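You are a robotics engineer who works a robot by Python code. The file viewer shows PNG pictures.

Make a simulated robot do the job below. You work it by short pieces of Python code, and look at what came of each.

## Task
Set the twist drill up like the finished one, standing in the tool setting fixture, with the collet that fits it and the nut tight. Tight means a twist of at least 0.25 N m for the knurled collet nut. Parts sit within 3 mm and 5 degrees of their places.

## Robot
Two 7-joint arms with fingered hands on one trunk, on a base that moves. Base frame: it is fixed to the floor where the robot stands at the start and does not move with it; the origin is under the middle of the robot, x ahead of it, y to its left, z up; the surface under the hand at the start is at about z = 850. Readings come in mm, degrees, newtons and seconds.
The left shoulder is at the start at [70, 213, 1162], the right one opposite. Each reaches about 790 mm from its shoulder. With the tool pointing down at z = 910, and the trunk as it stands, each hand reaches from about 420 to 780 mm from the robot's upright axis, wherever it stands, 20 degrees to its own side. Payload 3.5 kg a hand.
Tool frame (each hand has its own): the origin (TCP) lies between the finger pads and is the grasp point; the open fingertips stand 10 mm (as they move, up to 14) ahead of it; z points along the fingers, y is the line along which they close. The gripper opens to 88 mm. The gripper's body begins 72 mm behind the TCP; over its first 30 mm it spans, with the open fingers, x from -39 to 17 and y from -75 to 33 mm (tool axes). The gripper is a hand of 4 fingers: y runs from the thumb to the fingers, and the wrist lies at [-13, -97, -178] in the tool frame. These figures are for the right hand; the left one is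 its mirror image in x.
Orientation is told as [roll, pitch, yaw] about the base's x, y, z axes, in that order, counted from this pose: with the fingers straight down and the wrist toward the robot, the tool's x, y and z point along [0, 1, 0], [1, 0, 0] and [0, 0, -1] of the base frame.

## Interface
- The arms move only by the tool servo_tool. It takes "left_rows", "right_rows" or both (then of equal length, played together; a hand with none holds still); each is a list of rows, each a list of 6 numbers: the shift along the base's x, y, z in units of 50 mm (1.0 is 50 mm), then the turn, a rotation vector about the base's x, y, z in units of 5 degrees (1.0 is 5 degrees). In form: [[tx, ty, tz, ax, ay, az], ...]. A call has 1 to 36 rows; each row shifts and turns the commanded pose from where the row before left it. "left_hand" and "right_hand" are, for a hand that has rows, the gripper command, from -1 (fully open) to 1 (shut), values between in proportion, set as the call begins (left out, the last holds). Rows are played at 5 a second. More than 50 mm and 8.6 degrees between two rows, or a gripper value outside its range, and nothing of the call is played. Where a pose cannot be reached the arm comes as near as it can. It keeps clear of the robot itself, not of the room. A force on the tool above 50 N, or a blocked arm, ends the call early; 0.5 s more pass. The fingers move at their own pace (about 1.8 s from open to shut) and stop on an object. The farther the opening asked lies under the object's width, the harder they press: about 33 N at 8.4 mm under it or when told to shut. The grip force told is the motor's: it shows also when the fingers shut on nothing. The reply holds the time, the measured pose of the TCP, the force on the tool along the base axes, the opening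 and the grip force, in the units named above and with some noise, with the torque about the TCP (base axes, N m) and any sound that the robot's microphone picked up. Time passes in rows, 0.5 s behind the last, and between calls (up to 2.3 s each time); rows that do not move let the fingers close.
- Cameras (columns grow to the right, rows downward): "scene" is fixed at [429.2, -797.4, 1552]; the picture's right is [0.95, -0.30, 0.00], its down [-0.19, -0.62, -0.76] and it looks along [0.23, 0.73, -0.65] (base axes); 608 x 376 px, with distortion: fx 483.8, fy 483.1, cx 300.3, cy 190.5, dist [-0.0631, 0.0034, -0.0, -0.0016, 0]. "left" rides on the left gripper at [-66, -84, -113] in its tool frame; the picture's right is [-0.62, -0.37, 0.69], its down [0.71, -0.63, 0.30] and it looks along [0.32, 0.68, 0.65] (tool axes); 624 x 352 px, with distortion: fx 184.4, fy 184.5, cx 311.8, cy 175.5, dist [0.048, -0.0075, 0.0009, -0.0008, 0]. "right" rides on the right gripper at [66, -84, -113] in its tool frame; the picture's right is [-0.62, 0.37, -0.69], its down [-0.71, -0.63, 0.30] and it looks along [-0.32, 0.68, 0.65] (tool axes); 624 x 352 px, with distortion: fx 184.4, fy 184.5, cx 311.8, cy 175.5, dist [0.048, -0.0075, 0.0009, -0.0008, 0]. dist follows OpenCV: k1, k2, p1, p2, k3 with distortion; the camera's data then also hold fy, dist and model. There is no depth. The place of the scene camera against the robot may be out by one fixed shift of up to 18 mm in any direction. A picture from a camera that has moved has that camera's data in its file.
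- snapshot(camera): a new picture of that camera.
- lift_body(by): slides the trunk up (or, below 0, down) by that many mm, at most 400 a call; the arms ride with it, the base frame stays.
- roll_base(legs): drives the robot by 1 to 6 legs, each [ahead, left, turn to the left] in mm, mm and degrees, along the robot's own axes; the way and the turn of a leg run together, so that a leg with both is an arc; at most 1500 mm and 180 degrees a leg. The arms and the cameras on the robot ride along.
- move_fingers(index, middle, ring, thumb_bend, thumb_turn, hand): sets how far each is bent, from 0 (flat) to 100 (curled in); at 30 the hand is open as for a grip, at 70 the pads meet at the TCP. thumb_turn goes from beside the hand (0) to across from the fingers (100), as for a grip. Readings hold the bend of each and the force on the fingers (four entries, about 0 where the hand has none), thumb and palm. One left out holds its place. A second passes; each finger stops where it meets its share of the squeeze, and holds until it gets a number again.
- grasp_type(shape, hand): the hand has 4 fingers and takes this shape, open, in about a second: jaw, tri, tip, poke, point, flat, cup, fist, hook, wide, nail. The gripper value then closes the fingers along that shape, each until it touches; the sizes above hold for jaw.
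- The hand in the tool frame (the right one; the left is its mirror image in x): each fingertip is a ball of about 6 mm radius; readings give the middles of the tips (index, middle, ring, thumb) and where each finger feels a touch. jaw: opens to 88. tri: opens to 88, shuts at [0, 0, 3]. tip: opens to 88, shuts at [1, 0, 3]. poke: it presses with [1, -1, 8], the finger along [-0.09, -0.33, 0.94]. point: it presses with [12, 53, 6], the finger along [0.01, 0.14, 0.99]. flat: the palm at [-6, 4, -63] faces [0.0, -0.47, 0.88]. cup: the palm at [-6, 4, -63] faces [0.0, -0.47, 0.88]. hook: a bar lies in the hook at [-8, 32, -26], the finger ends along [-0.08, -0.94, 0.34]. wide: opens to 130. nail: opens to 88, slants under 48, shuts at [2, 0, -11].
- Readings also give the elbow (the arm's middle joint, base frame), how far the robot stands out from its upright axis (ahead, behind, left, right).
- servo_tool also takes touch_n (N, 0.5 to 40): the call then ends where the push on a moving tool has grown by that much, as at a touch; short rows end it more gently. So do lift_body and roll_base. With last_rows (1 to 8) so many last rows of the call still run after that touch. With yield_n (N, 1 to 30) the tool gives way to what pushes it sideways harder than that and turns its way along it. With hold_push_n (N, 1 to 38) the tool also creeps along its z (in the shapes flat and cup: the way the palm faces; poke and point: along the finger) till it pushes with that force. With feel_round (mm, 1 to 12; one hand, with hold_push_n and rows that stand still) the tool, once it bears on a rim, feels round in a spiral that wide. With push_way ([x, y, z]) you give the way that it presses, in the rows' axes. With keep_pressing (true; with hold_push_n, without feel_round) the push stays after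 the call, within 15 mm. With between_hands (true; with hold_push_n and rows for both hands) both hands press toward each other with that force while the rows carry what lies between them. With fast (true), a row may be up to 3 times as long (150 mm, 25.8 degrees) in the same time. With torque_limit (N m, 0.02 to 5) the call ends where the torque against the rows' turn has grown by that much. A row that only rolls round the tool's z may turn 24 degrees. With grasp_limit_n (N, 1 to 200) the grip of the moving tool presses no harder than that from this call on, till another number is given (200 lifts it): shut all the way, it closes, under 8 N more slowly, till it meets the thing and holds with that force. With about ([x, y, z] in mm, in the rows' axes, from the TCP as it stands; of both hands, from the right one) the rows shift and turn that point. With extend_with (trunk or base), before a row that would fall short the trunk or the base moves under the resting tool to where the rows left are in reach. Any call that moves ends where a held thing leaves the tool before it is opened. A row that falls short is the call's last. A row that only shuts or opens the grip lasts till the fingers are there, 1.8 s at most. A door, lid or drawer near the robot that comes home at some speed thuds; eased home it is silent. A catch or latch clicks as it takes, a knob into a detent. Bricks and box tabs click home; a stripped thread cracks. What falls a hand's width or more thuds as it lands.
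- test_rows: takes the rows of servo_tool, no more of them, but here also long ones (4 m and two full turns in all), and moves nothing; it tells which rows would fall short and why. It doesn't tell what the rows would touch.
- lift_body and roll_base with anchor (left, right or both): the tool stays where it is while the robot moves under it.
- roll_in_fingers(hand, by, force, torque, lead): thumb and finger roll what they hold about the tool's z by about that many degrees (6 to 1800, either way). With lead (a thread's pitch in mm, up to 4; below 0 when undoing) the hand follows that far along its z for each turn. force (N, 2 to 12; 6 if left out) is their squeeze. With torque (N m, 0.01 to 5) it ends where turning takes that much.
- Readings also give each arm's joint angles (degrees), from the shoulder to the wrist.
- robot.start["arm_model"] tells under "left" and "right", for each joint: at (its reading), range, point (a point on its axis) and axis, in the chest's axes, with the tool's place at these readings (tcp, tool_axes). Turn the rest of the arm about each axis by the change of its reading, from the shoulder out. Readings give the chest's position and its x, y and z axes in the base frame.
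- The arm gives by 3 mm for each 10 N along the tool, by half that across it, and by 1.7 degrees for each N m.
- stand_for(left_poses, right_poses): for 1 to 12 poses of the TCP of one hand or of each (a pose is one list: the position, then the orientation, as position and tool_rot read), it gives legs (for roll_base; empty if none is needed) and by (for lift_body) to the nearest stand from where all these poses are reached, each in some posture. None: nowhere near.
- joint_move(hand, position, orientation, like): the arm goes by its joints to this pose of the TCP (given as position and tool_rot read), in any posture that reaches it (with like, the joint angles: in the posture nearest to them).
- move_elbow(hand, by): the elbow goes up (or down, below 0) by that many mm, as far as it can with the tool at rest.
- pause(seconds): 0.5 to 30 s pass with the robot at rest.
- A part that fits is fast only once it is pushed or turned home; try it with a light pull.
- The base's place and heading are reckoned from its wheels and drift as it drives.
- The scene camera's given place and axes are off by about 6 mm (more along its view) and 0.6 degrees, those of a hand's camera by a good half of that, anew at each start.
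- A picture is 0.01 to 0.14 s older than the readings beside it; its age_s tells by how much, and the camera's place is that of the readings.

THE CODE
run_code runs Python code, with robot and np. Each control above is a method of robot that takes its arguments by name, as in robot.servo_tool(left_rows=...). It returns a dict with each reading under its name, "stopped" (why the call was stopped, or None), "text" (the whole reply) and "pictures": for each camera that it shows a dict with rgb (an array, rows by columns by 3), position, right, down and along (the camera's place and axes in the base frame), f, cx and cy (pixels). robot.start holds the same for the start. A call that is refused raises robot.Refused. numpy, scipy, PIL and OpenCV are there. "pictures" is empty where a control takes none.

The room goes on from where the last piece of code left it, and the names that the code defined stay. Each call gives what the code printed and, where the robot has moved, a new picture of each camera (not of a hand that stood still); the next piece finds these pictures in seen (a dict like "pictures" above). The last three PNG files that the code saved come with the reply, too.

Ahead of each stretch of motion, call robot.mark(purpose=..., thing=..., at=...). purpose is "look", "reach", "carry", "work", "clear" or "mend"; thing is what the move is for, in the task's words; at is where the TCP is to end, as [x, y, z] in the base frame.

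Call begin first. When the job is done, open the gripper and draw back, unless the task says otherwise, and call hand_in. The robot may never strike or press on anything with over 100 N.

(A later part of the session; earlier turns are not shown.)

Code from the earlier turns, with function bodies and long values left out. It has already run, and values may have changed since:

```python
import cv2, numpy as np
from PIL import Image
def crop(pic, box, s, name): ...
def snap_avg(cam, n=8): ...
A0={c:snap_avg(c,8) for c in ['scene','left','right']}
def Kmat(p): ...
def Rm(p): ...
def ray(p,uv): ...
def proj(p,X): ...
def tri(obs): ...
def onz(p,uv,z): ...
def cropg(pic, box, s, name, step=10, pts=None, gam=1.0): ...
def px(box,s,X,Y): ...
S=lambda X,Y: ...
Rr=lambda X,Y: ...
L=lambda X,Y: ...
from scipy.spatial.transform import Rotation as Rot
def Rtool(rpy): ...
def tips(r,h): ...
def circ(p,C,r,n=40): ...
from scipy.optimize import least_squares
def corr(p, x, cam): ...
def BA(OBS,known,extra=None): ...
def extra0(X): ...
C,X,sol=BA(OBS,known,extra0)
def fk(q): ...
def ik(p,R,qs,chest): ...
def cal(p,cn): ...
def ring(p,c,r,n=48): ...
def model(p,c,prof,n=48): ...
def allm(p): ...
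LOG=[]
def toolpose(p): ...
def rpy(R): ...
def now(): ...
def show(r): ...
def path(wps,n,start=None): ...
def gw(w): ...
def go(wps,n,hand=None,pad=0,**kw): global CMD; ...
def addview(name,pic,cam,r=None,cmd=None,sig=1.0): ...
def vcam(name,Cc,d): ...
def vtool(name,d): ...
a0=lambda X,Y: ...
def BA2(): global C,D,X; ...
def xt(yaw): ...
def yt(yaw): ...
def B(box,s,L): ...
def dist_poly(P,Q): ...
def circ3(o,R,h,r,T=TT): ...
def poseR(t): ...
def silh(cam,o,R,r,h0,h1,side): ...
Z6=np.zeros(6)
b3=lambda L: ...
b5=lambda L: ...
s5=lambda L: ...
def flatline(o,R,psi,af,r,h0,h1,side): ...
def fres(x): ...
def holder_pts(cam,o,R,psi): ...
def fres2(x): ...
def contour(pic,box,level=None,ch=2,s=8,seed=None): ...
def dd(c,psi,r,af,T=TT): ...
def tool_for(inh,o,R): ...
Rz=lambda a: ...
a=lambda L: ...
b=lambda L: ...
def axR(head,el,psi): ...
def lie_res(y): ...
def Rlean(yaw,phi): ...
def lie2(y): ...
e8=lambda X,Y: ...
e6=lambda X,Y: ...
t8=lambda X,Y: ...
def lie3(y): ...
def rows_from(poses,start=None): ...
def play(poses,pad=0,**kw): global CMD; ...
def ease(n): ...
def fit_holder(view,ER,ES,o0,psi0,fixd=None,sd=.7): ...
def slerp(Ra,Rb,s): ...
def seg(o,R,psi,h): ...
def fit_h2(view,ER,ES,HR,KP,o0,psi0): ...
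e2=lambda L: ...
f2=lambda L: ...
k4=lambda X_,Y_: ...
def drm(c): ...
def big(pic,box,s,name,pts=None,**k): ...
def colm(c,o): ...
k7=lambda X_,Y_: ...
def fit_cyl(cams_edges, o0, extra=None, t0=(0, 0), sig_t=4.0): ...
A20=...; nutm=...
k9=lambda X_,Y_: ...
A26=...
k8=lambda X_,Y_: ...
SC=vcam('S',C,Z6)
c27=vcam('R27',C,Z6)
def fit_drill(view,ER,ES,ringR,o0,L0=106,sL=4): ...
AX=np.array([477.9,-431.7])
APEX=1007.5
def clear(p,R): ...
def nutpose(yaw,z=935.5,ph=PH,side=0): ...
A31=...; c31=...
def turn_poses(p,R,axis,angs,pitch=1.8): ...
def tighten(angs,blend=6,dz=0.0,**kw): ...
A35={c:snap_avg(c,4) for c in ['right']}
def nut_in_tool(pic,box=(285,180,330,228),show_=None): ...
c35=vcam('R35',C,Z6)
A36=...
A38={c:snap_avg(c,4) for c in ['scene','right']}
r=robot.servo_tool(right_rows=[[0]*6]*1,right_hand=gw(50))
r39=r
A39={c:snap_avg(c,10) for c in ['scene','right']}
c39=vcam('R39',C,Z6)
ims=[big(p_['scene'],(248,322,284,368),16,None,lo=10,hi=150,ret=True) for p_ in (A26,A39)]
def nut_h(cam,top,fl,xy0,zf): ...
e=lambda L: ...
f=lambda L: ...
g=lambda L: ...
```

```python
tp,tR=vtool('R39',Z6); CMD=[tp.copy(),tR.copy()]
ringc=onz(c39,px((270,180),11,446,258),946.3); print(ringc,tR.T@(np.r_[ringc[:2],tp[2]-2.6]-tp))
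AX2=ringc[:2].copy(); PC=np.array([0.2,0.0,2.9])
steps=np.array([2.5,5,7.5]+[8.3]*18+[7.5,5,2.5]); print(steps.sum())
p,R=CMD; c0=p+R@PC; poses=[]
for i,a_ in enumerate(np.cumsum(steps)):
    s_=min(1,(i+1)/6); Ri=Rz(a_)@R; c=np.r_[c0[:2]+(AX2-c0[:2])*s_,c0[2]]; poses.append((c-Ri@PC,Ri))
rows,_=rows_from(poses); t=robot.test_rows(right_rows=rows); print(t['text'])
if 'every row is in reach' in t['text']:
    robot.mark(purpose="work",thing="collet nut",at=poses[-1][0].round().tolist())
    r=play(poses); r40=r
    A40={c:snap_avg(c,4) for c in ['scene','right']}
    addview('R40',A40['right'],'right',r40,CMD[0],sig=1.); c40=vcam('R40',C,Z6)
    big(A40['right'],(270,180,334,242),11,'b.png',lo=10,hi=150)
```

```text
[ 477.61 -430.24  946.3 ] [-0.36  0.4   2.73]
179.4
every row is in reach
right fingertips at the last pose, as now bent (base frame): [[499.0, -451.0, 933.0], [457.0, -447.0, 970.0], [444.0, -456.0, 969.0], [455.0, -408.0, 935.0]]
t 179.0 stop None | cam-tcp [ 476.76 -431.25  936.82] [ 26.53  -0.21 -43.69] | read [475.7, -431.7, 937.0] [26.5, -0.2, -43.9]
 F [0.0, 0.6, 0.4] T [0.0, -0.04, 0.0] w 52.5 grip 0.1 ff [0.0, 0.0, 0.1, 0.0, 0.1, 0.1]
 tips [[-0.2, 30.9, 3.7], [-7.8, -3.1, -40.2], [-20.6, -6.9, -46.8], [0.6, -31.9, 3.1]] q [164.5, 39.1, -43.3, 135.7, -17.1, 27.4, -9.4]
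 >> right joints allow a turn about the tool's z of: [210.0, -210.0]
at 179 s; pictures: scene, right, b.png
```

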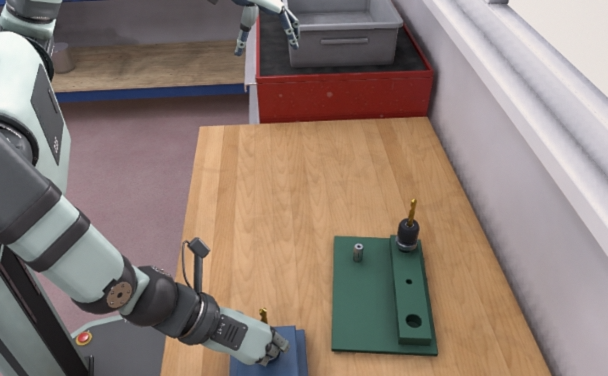

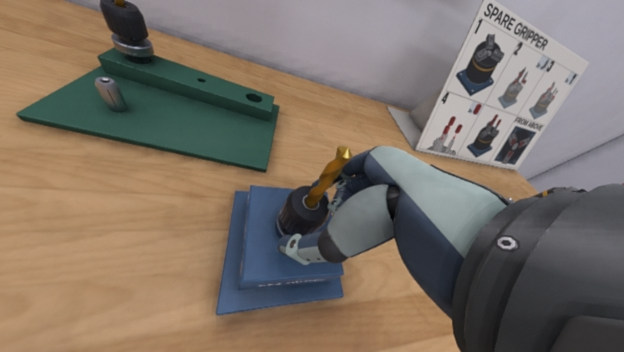

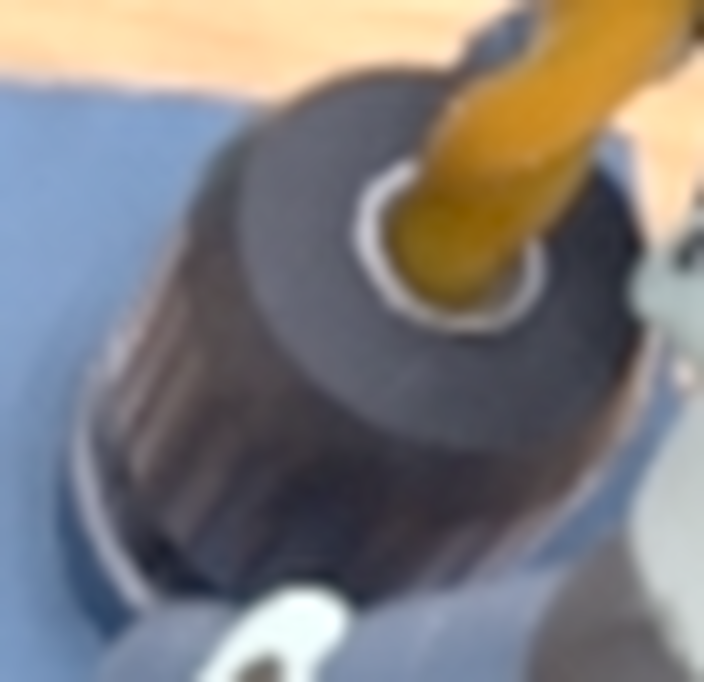

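```python
r=robot.servo_tool(right_rows=[[0]*6]*5,right_hand=1,grasp_limit_n=18); show(r)
PC=np.array([-0.2,0.3,2.9]); AX2=(CMD[0]+CMD[1]@PC)[:2]
if r['right_finger forces'][0]>5 and r['right_finger forces'][4]>5 and r['right_finger forces'][1]<1:
    r=tighten(np.cumsum([1.5]+[3.0]*35),torque_limit=0.25); r41=r
    A41={c:snap_avg(c,4) for c in ['scene','right']}
    big(A41['right'],(235,120,385,270),6,'b.png',hi=220)
```

```text
t 181.4 stop None | cam-tcp [ 477.   -430.95  936.79] [ 26.61  -0.19 -43.74] | read [475.9, -431.4, 937.0] [26.5, -0.3, -44.0]
 F [1.0, 0.2, 0.1] T [-0.04, -0.03, 0.05] w 28.8 grip 18.3 ff [17.4, 0.0, 0.0, 0.0, 16.8, 0.0]
 tips [[0.1, 21.7, 3.8], [-7.2, -2.9, -48.5], [-20.9, -4.9, -54.2], [-1.2, -20.5, 2.3]] q [164.5, 39.2, -43.3, 135.7, -17.1, 27.4, -9.4]
 >> right_mean force: [0.38, -0.06, 0.11]
 >> right_touch: [[0.4, 18.5, 3.2], -, -, [-0.1, -17.8, 3.2]]
 >> right joints allow a turn about the tool's z of: [210.0, -210.0]
t 185.3 stop stopped in row 13 (right hand): the torque grew by the amount asked; the commanded pose is now the measured one | cam-tcp [ 477.51 -429.76  937.04] [ 26.82  -0.04 -78.98] | read [476.0, -431.1, 935.8] [26.8, 0.0, -79.1]
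 F [2.2, -0.5, 0.0] T [0.03, -0.03, 0.25] w 28.3 grip 17.5 ff [19.5, 0.0, 0.0, 0.1, 18.3, 0.0]
 tips [[0.8, 22.5, 4.4], [-7.2, -1.9, -49.1], [-21.5, -2.7, -55.5], [-2.3, -21.4, 2.1]] q [141.0, 3.0, -24.2, 141.3, 11.3, 37.4, 75.5]
 >> right_touch: [[0.4, 20.3, 3.4], -, -, [-0.4, -17.4, 3.6]]
 >> right joints allow a turn about the tool's z of: [160.0, -10.0]
 >> stopped in row 13 (right hand): the torque grew by the amount asked; the commanded pose is now the measured one
at 185 s; pictures: scene, right, b.png
```

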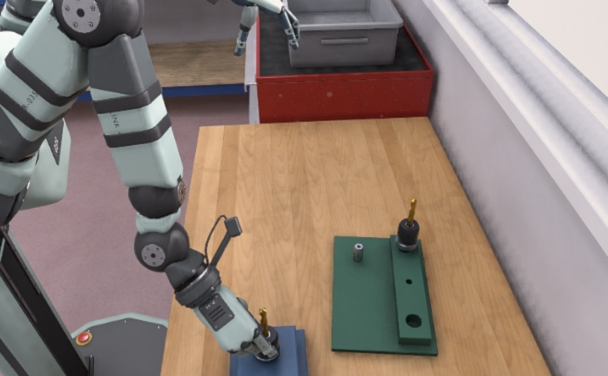

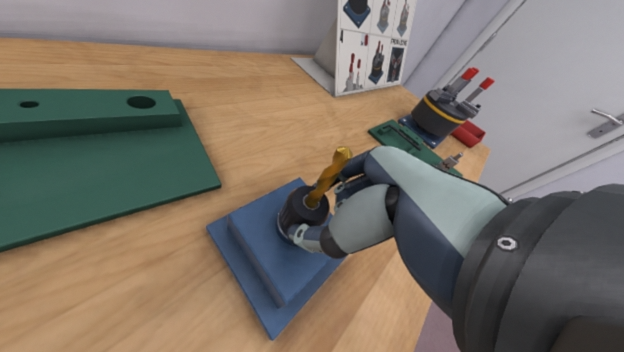

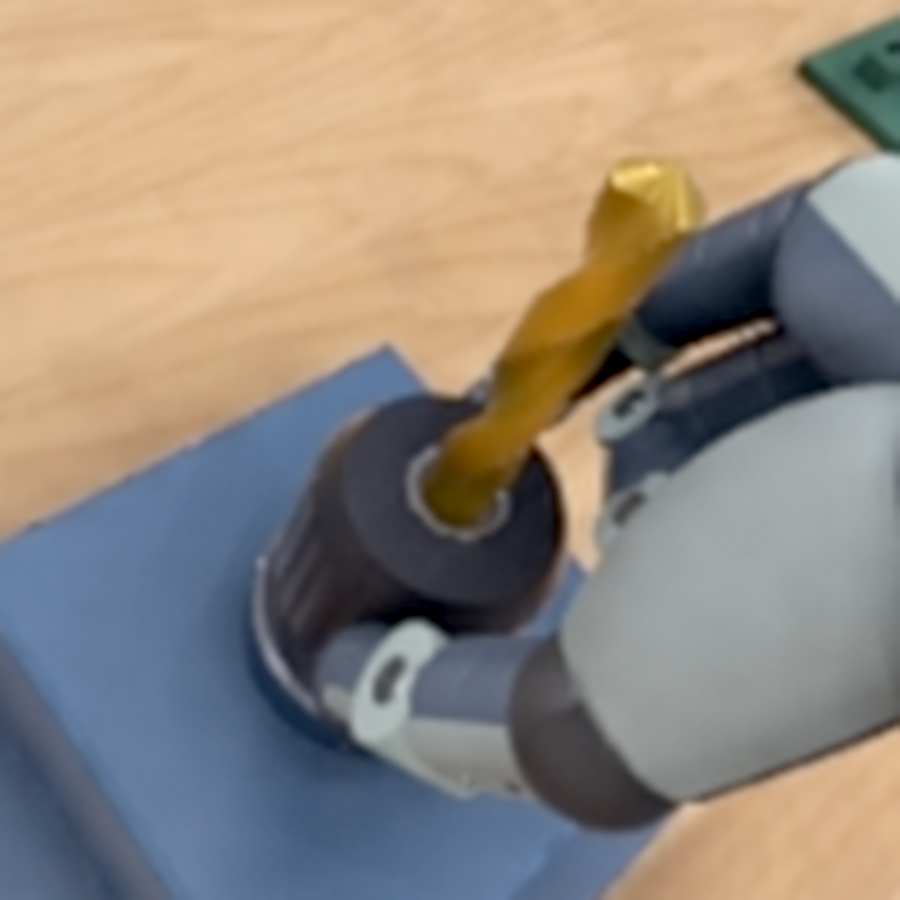

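```python
AX2=(CMD[0]+CMD[1]@PC)[:2]
r=tighten(np.cumsum([1.0]*14),torque_limit=0.13); r42=r
A42={c:snap_avg(c,4) for c in ['scene','right']}
big(A42['right'],(235,120,385,270),6,'b.png',hi=220)
```

```text
t 187.3 stop stopped in row 5 (right hand): the torque grew by the amount asked; the commanded pose is now the measured one | cam-tcp [ 477.65 -430.38  936.75] [ 26.83   0.22 -82.03] | read [476.8, -430.1, 937.0] [26.7, 0.1, -82.3]
 F [-0.6, -1.9, 0.2] T [-0.06, 0.01, 0.43] w 28.7 grip 18.0 ff [21.1, 0.0, 0.1, 0.1, 20.0, 0.0]
 tips [[0.8, 22.5, 4.4], [-7.2, -1.9, -49.1], [-21.5, -2.7, -55.5], [-2.3, -21.4, 2.1]] q [140.0, 0.3, -23.0, 140.8, 13.5, 34.6, 81.9]
 >> right_touch: [[-0.6, 19.8, 3.1], -, -, [-1.4, -18.1, 3.0]]
 >> right joints allow a turn about the tool's z of: [160.0, -20.0]
 >> stopped in row 5 (right hand): the torque grew by the amount asked; the commanded pose is now the measured one
at 187 s; pictures: scene, right, b.png
```

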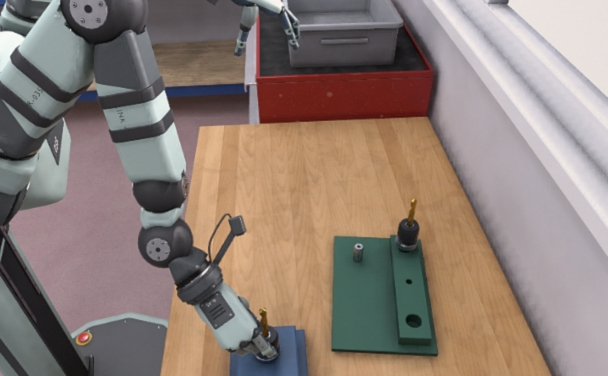

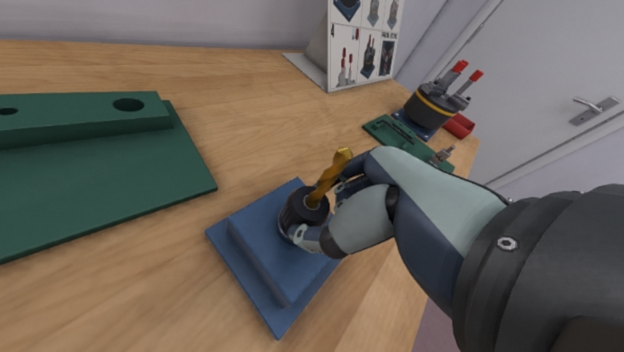

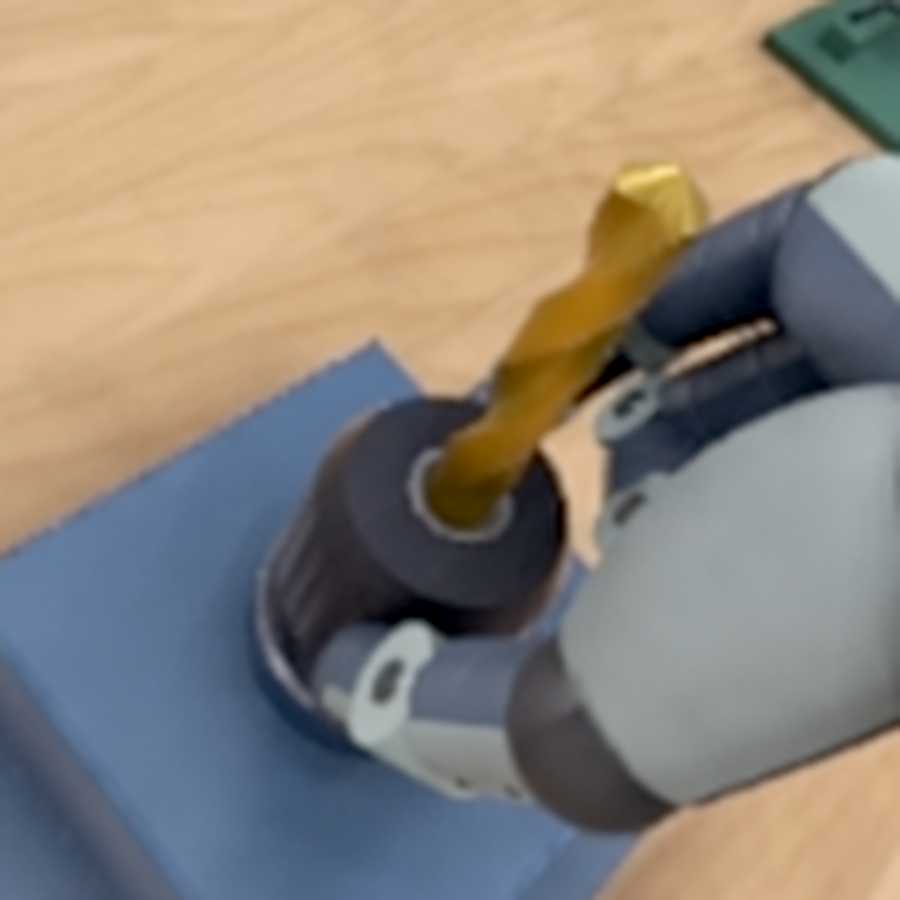

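```python
robot.mark(purpose="clear",thing="collet nut",at=CMD[0].round().tolist())
r=robot.servo_tool(right_rows=[[0]*6]*1,right_hand=gw(48)); show(r); r43=r
A43={c:snap_avg(c,6) for c in ['scene','right']}
addview('R43',A43['right'],'right',r43,None,sig=1.); c43=vcam('R43',C,Z6); tp,tR=vtool('R43',Z6)
big(A43['right'],(235,120,385,270),7,'a.png',hi=220,pts=np.vstack([nutm(c43,np.r_[AX,946.8]),ring(c43,np.r_[AX,910.5],19.3),proj(c43,np.r_[AX,APEX])]))
```

```text
t 188.8 stop None | cam-tcp [ 477.65 -429.47  936.81] [ 26.7    0.26 -82.79] | read [476.6, -429.8, 937.0] [26.7, 0.3, -82.9]
 F [0.0, -0.2, 0.2] T [-0.03, 0.0, -0.01] w 48.0 grip 0.1 ff [0.0, 0.0, 0.0, 0.1, 0.0, 0.0]
 tips [[0.2, 30.7, 2.9], [-7.3, -2.6, -40.1], [-20.8, -5.2, -47.1], [1.0, -30.4, 1.7]] q [139.8, -0.1, -22.9, 140.8, 13.9, 34.1, 83.1]
 >> right_mean force: [0.13, -0.57, -0.26]
 >> right joints allow a turn about the tool's z of: [160.0, -20.0]
at 189 s; pictures: scene, right, a.png
```

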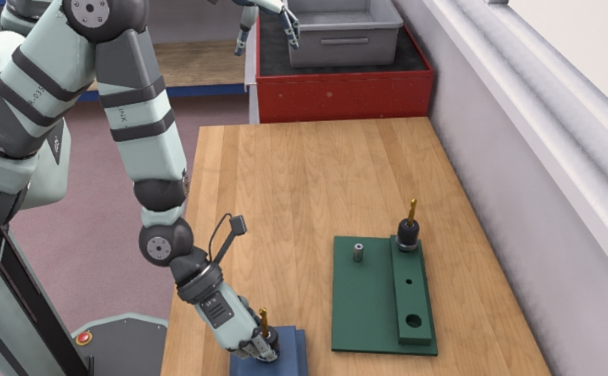

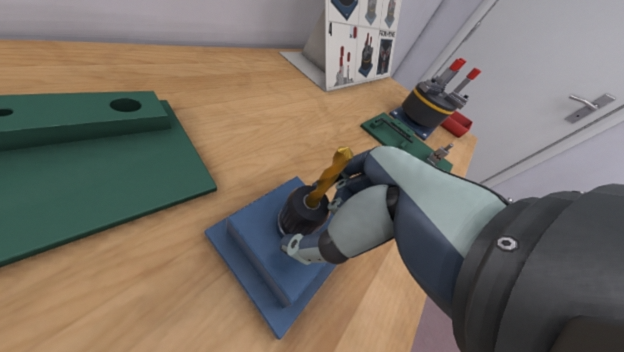

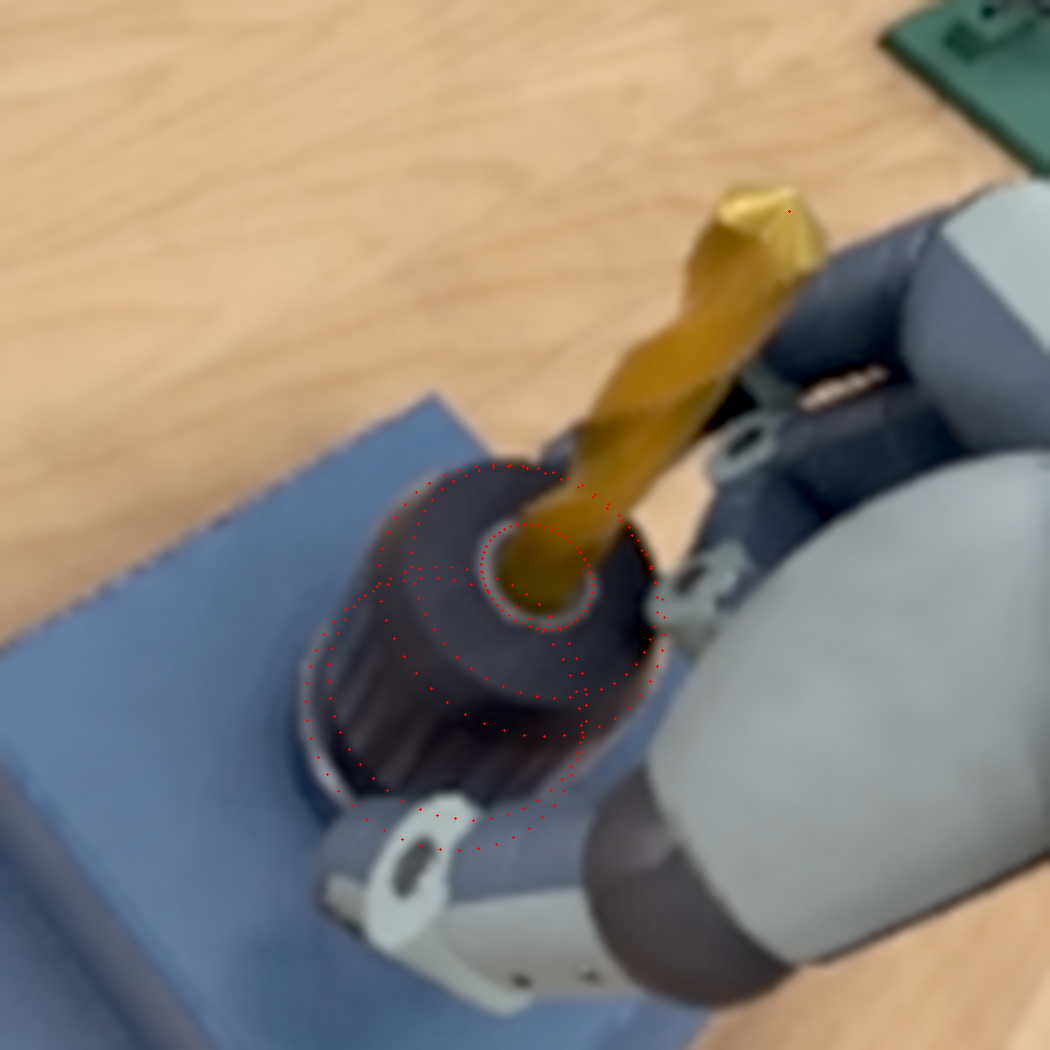

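```python
CMD=[tp.copy(),tR.copy()]
axn=onz(c43,px((235,120),7,537,574),946.6)[:2]; print(axn)
Rk=Rlean(-82.8,21); pk=np.r_[axn,984]-Rk@np.array([0.3,-1.0,3.2])
wp=[(CMD[0]+[-1.5,0,22],slerp(CMD[1],Rk,.3)),(pk,Rk)]
rows,end=path(wp,6)
p,R=CMD
for w in rows:
    p=p+np.array(w[:3])*50; R=Rot.from_rotvec(np.radians(np.array(w[3:])*5)).as_matrix()@R
    print(np.round(p),{k:round(float(min(v))) for k,v in clear(p,R).items()})
t=robot.test_rows(right_rows=rows); print(t['text'])
if 'every row is in reach' in t['text']:
    robot.mark(purpose="reach",thing="twist drill",at=pk.round().tolist())
    r=go(wp,6)
    robot.mark(purpose="work",thing="twist drill",at=pk.round().tolist())
    r=robot.servo_tool(right_rows=[[0]*6]*6,right_hand=1,grasp_limit_n=6); show(r)
    A44={c:snap_avg(c,4) for c in ['scene','right']}
    if r['right_finger forces'][0]>3 and r['right_finger forces'][4]>3:
        r=play([(CMD[0]+[0,0,z],CMD[1]) for z in (0.5,1,1.5,2,2.5,3)],touch_n=2.5,pad=2)
        A45={c:snap_avg(c,4) for c in ['scene','right']}
        Image.fromarray(np.hstack([big(p_['right'],(245,165,345,255),7,None,hi=200,ret=True) for p_ in (A44,A45)])).save('a.png')
```

```text
[ 478.   -431.91]
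[ 477. -430.  942.] {'mid': 5, 'ring': 12, 'index': 3, 'thumb': 7, 'thenar': 31, 'palm': 11, 'palm2': 24}
[ 476. -430.  951.] {'mid': 7, 'ring': 18, 'index': 3, 'thumb': 7, 'thenar': 32, 'palm': 14, 'palm2': 24}
[ 476. -430.  962.] {'mid': 7, 'ring': 22, 'index': 9, 'thumb': 12, 'thenar': 31, 'palm': 20, 'palm2': 27}
[ 476. -431.  973.] {'mid': 7, 'ring': 22, 'index': 17, 'thumb': 18, 'thenar': 31, 'palm': 29, 'palm2': 32}
[ 476. -432.  982.] {'mid': 7, 'ring': 21, 'index': 18, 'thumb': 17, 'thenar': 32, 'palm': 37, 'palm2': 38}
[ 477. -433.  987.] {'mid': 6, 'ring': 20, 'index': 19, 'thumb': 16, 'thenar': 34, 'palm': 41, 'palm2': 42}
every row is in reach
right fingertips at the last pose, as now bent (base frame): [[481.0, -463.0, 984.0], [455.0, -433.0, 1021.0], [440.0, -433.0, 1023.0], [473.0, -402.0, 985.0]]
t 190.5 stop None | cam-tcp [ 475.44 -432.43  987.51] [ 20.96   0.04 -82.68] | read [477.2, -434.4, 988.7] [20.9, 0.0, -82.7]
 F [-0.4, 0.2, 0.2] T [0.01, 0.01, 0.01] w 48.2 grip 0.1 ff [0.1, 0.1, 0.0, 0.0, 0.0, 0.1]
 tips [[0.2, 30.7, 2.9], [-7.3, -2.6, -40.1], [-20.8, -5.2, -47.1], [1.0, -30.4, 1.7]] q [152.5, -3.4, -24.4, 139.6, 12.7, 16.7, 73.5]
 >> right joints allow a turn about the tool's z of: [160.0, -30.0]
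t 193.6 stop None | cam-tcp [ 475.29 -432.81  987.79] [ 20.98   0.04 -82.69] | read [477.1, -434.8, 989.0] [20.9, 0.0, -82.7]
 F [0.2, -1.7, -0.4] T [0.02, 0.01, -0.02] w 0.7 grip 6.0 ff [8.4, 0.0, 0.0, 0.0, 6.5, 0.1]
 tips [[1.2, 3.9, 3.4], [-6.7, -2.6, -48.0], [-20.9, -5.1, -52.8], [0.0, -14.4, 3.0]] q [152.6, -3.4, -24.4, 139.7, 12.7, 16.7, 73.5]
 >> right_mean force: [-0.09, -0.5, 0.05]
 >> right_touch: [[1.4, 0.0, 3.2], -, -, [0.9, -10.0, 3.6]]
 >> right joints allow a turn about the tool's z of: [160.0, -30.0]
t 195.4 stop None | cam-tcp [ 477.11 -433.93  990.06] [ 20.98  -0.14 -82.64] | read [476.5, -433.2, 988.4] [20.9, 0.0, -82.7]
 F [0.2, -1.6, -1.2] T [0.0, 0.01, -0.03] w 1.4 grip 6.0 ff [7.2, 0.1, 0.0, 0.1, 6.7, 0.1]
 tips [[1.2, 3.9, 3.4], [-7.3, -1.6, -49.0], [-20.2, -2.8, -55.1], [0.0, -14.4, 3.0]] q [153.1, -3.4, -24.7, 139.7, 12.6, 16.3, 73.0]
 >> right_mean force: [0.51, -0.39, -1.27]
 >> right_touch: [[0.9, 0.6, 3.1], -, -, [1.0, -9.1, 3.2]]
 >> right joints allow a turn about the tool's z of: [170.0, -20.0]
at 195 s; pictures: scene, right, a.png
```

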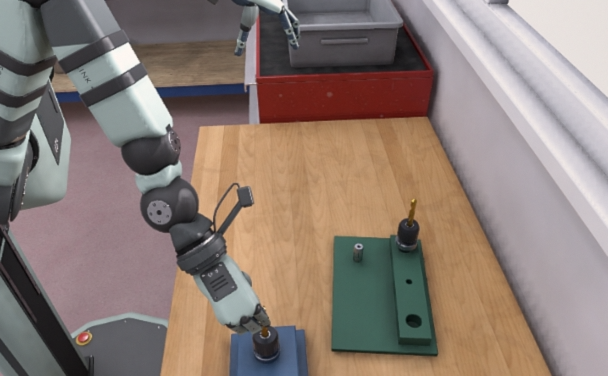

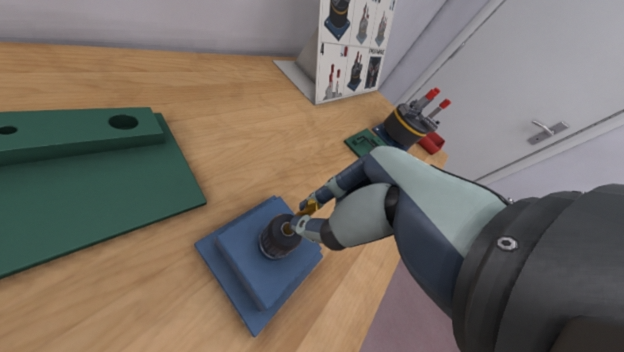

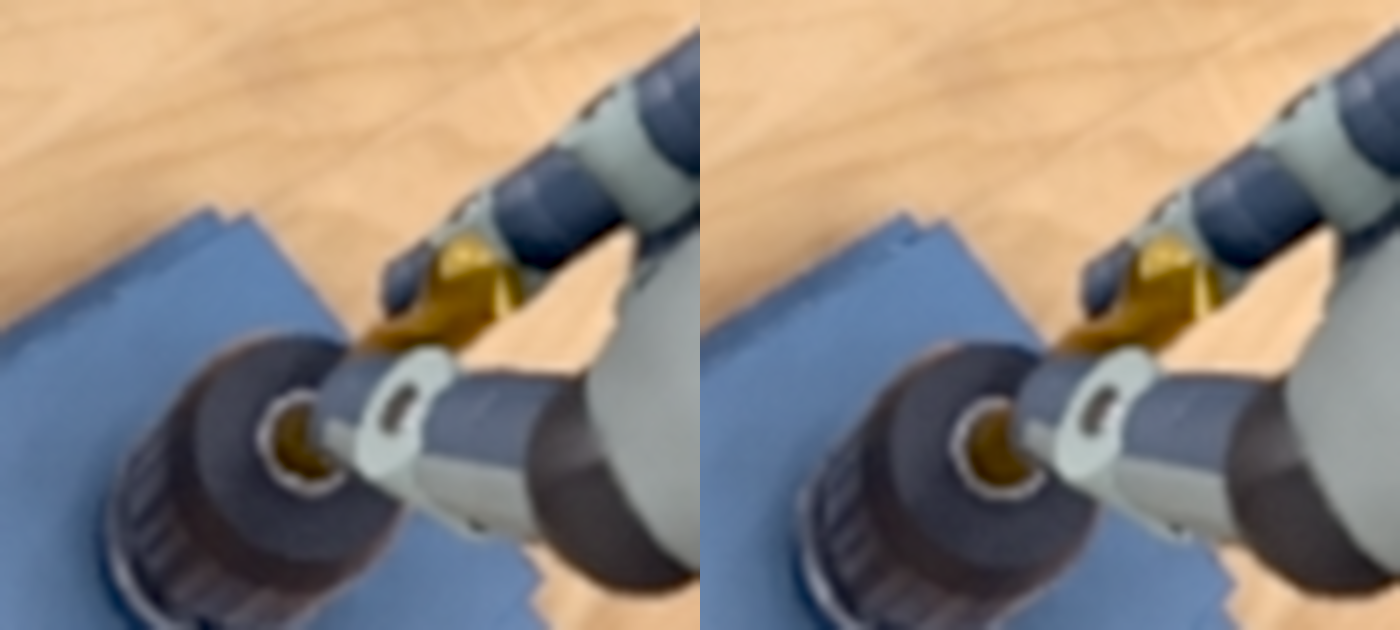

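```python
robot.mark(purpose="work",thing="twist drill",at=(CMD[0]-[0,0,3]).round().tolist())
r=play([(CMD[0]-[0,0,z],CMD[1]) for z in np.arange(0.7,8.5,0.7)],touch_n=6,pad=2); r46=r
A46={c:snap_avg(c,6) for c in ['scene','right']}
Image.fromarray(np.hstack([big(p_['right'],(255,180,335,255),6,None,hi=200,ret=True) for p_ in (A44,A45,A46)])).save('a.png')
big(A20['right'],(385,50,430,95),12,'b.png',hi=230)
big(A15['right'],(395,110,445,150),12,'c.png',hi=230)
```

```text
t 198.1 stop stopped in row 11 (right hand): the force on the tool changed by as much as was asked; the commanded pose now lies on the row's line, as far along as the tool got | cam-tcp [ 477.21 -434.21  986.55] [ 21.04  -0.15 -82.73] | read [475.4, -434.3, 986.0] [20.9, -0.1, -82.7]
 F [0.1, -1.8, 2.2] T [0.0, -0.03, 0.01] w 2.5 grip 5.6 ff [7.7, 0.0, 0.1, 0.1, 6.3, 0.1]
 tips [[1.4, 3.7, 4.0], [-7.3, -1.6, -49.0], [-20.2, -2.8, -55.1], [0.2, -12.9, 1.8]] q [152.3, -3.2, -24.5, 139.6, 12.7, 16.9, 73.4]
 >> right_touch: [[0.6, 1.3, 4.3], -, -, [1.2, -9.2, 2.6]]
 >> right joints allow a turn about the tool's z of: [170.0, -30.0]
 >> stopped in row 11 (right hand): the force on the tool changed by as much as was asked; the commanded pose now lies on the row's line, as far along as the tool got
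at 198 s; pictures: scene, right, a.png, b.png, c.png
```

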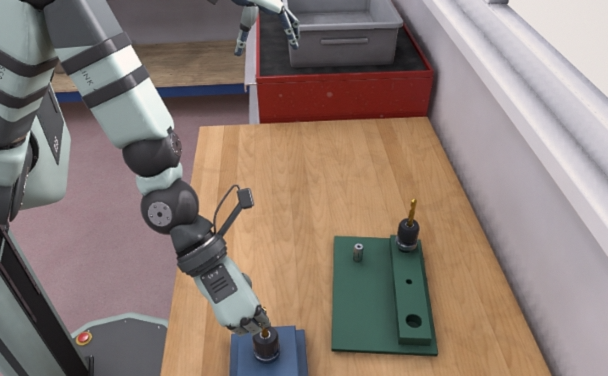

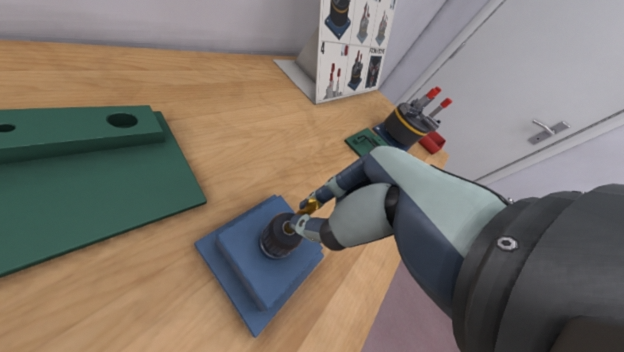

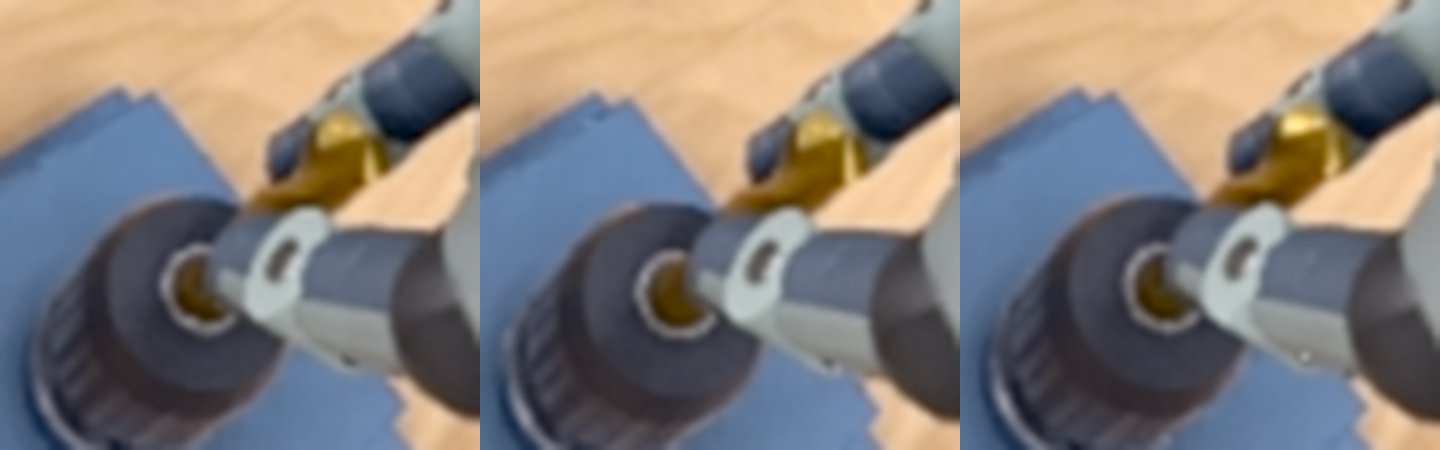

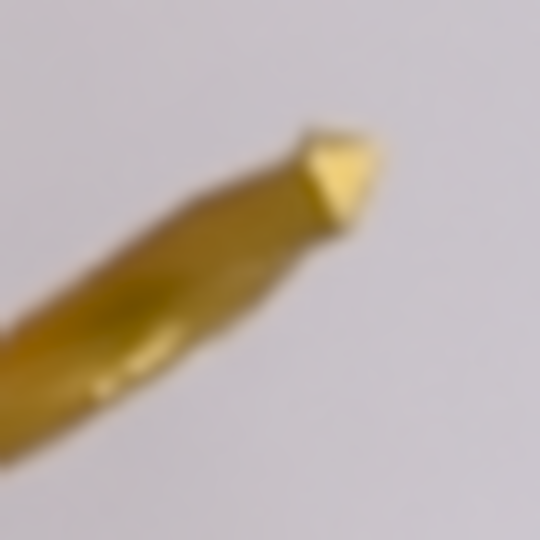

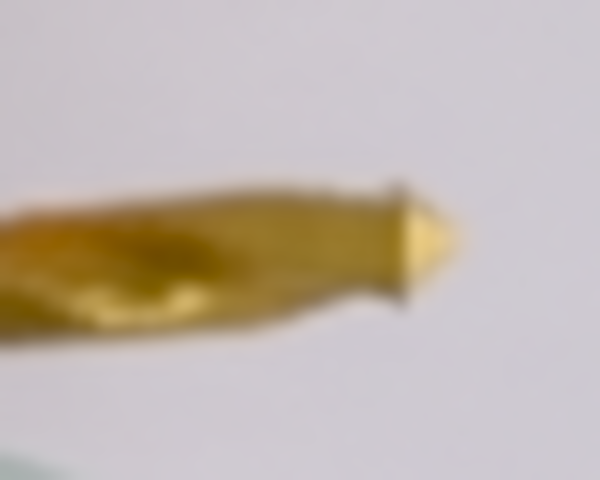

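```python
Xa,res=tri([(vcam('R20',C,D['R20']),px((385,50),12,382,148)),(vcam('R15',C,D['R15']),px((395,110),12,462,238)),(SC,px((325,190),7,624,62))]); print('finished apex',Xa,res,'over nut top',Xa[2]-X['finnut'][2])
CMD=[np.mean([LOG[-1][1],r46['right_position']],0),LOG[-1][2]]
Re=Rlean(-65,5); pe=np.array([462,-400,1070.])
wp=[(CMD[0]+[-4,0,24],slerp(CMD[1],Re,.1)),(CMD[0]+[-10,8,52],slerp(CMD[1],Re,.5)),(pe,Re)]
rows,end=path(wp,9); p,R=CMD
for w in rows:
    p=p+np.array(w[:3])*50; R=Rot.from_rotvec(np.radians(np.array(w[3:])*5)).as_matrix()@R
    print(np.round(p),min(min(v) for v in clear(p,R).values()).round(1),end=' | ')
t=robot.test_rows(right_rows=rows); print(t['text'])
if 'every row is in reach' in t['text']:
    robot.mark(purpose="clear",thing="twist drill",at=pe.tolist())
    r=robot.servo_tool(right_rows=[[0]*6]*2,right_hand=gw(48)); show(r)
    if r['right_width']>30:
        r=go(wp,9,hand=-1); r47=r
        A47={c:snap_avg(c,10) for c in ['scene','right']}
        addview('R47',A47['right'],'right',r47,CMD[0],sig=1.); c47=vcam('R47',C,Z6)
        ov=lambda c:np.vstack([nutm(c,np.r_[AX,946.8]),ring(c,np.r_[AX,910.5],19.3),proj(c,np.r_[AX,APEX])])
        u,v=proj(c47,np.r_[AX,960])[0].astype(int)
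        big(A47['right'],(u-50,v-45,u+50,v+45),10,'a.png',hi=220,pts=ov(c47))
        big(A47['scene'],(235,300,300,372),13,'b.png',hi=220,pts=ov(SC))
        dif=np.abs(A47['scene']['f32']-A0['scene']['f32']).mean(2)
        Image.fromarray(cv2.resize(np.clip(dif[180:376,215:460]*4,0,255).astype(np.uint8),None,fx=4,fy=4)).save('c.png')
```

```text
finished apex [ 776.09 -289.13 1002.96] [[0.1, 0.0], [-0.3, 0.1], [-0.0, -0.1]] over nut top 61.26548392031316
[ 476. -434.  991.] 8.1 | [ 474. -434. 1001.] 13.4 | [ 472. -434. 1012.] 16.1 | [ 469. -431. 1026.] 21.5 | [ 466. -426. 1039.] 27.1 | [ 464. -419. 1051.] 34.8 | [ 463. -411. 1060.] 42.7 | [ 462. -404. 1067.] 49.1 | [ 462. -400. 1070.] 52.5 | every row is in reach
right fingertips at the last pose, as now bent (base frame): [[465.0, -402.0, 1065.0], [451.0, -402.0, 1117.0], [437.0, -407.0, 1122.0], [458.0, -387.0, 1067.0]]
t 200.2 stop None | cam-tcp [ 476.88 -432.83  985.75] [ 20.92  -0.05 -82.69] | read [476.8, -434.0, 986.7] [20.9, 0.0, -82.7]
 F [-0.3, -0.2, 0.0] T [0.0, -0.03, 0.02] w 50.0 grip 0.1 ff [0.1, 0.1, 0.0, 0.0, 0.1, 0.0]
 tips [[0.7, 30.3, 4.6], [-7.2, -3.3, -40.0], [-21.4, -5.7, -47.2], [0.0, -30.4, 3.0]] q [152.2, -3.2, -24.5, 139.6, 12.7, 17.0, 73.5]
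 >> right_mean force: [-0.01, -0.42, 0.56]
 >> right joints allow a turn about the tool's z of: [170.0, -30.0]
t 202.4 stop None | cam-tcp [ 461.48 -399.24 1070.29] [  5.3   -0.   -64.84] | read [462.6, -399.6, 1068.9] [5.4, 0.0, -65.1]
 F [-0.7, 1.2, -0.2] T [-0.01, 0.0, 0.0] w 76.0 grip 0.0 ff [0.0, 0.0, 0.0, 0.0, 0.1, 0.1]
 tips [[-0.3, 48.6, 2.9], [-7.2, -3.3, -40.0], [-21.4, -5.7, -47.2], [-0.3, -49.8, 0.9]] q [170.0, -15.6, -27.0, 137.5, 3.4, -9.5, 45.1]
 >> right joints allow a turn about the tool's z of: [20.0, -250.0]
at 205 s; pictures: scene, right, a.png, b.png, c.png
```

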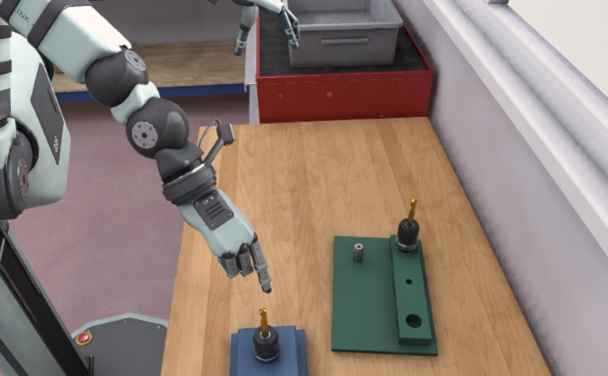

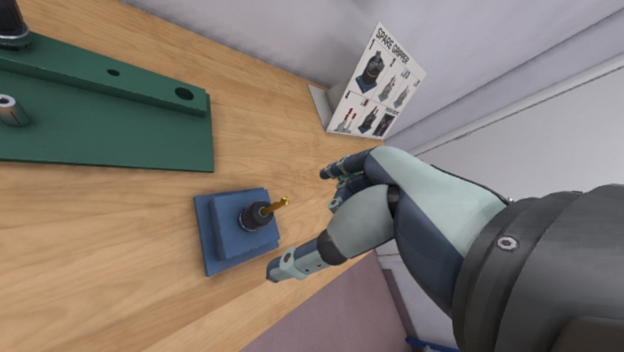

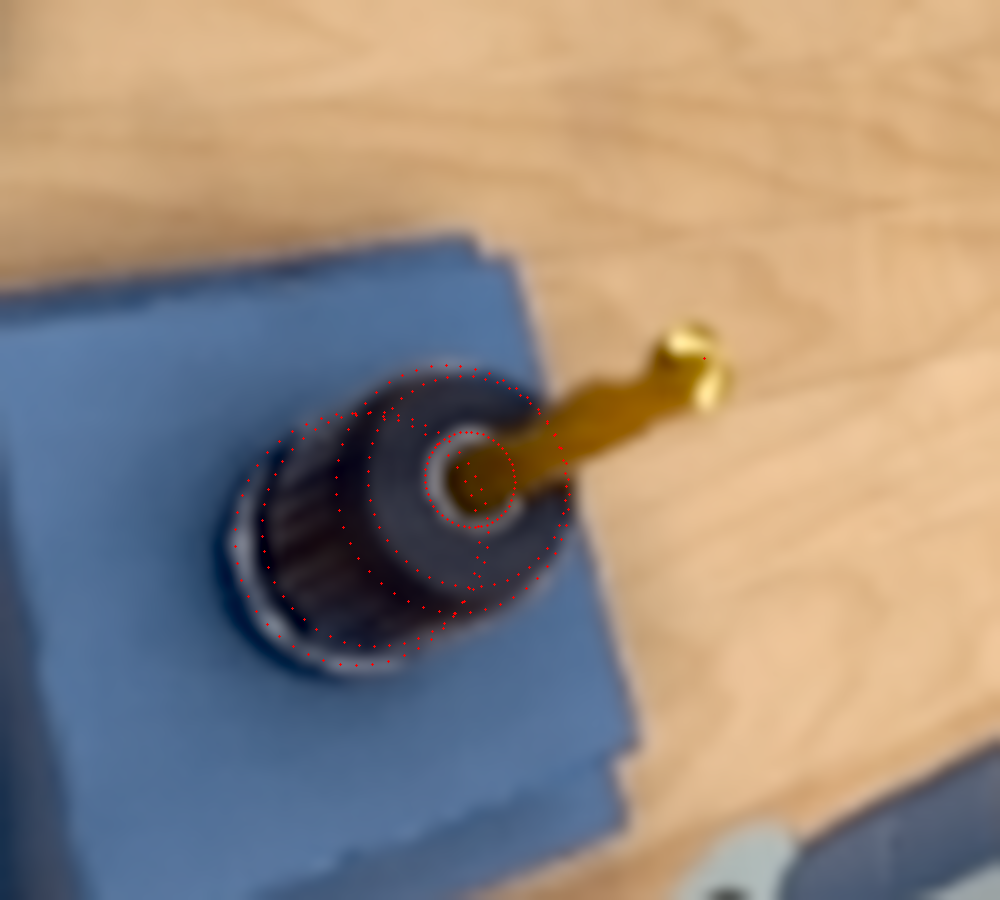

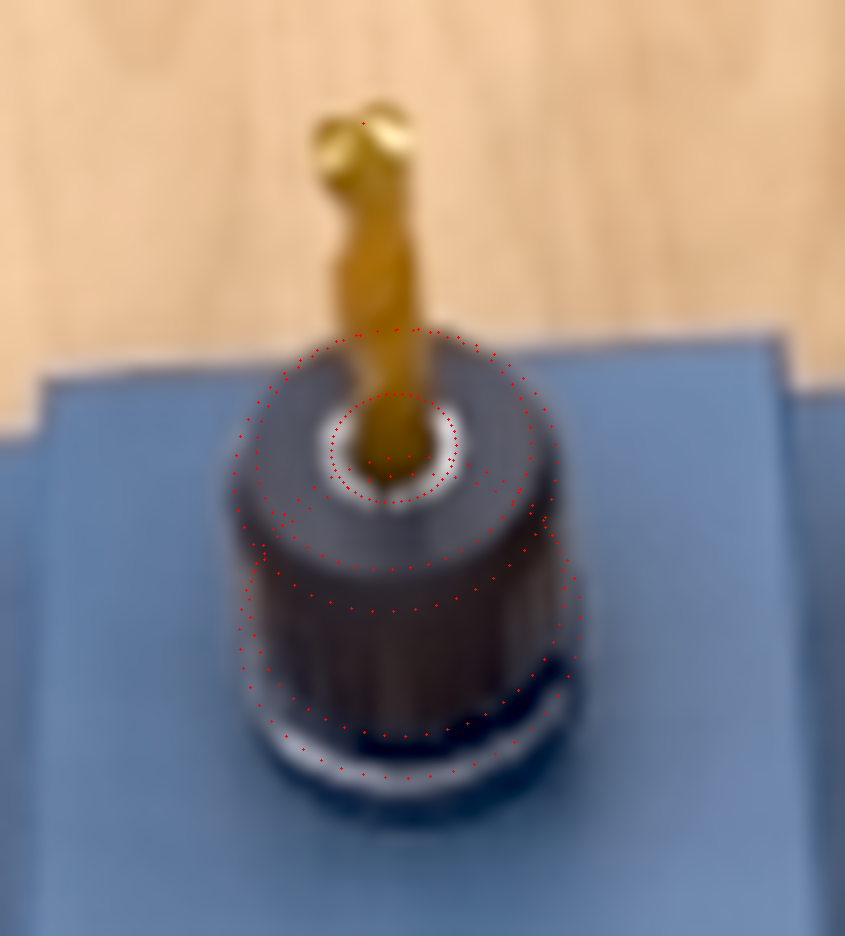

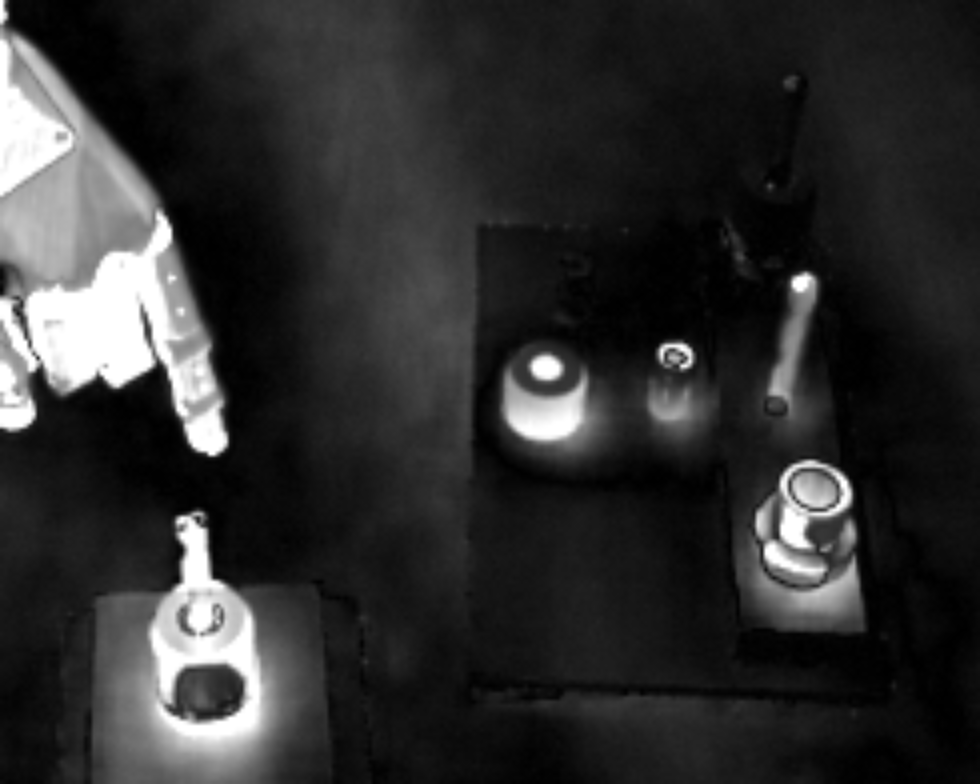

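Request:
hand_in()

```text
Handed in.
```

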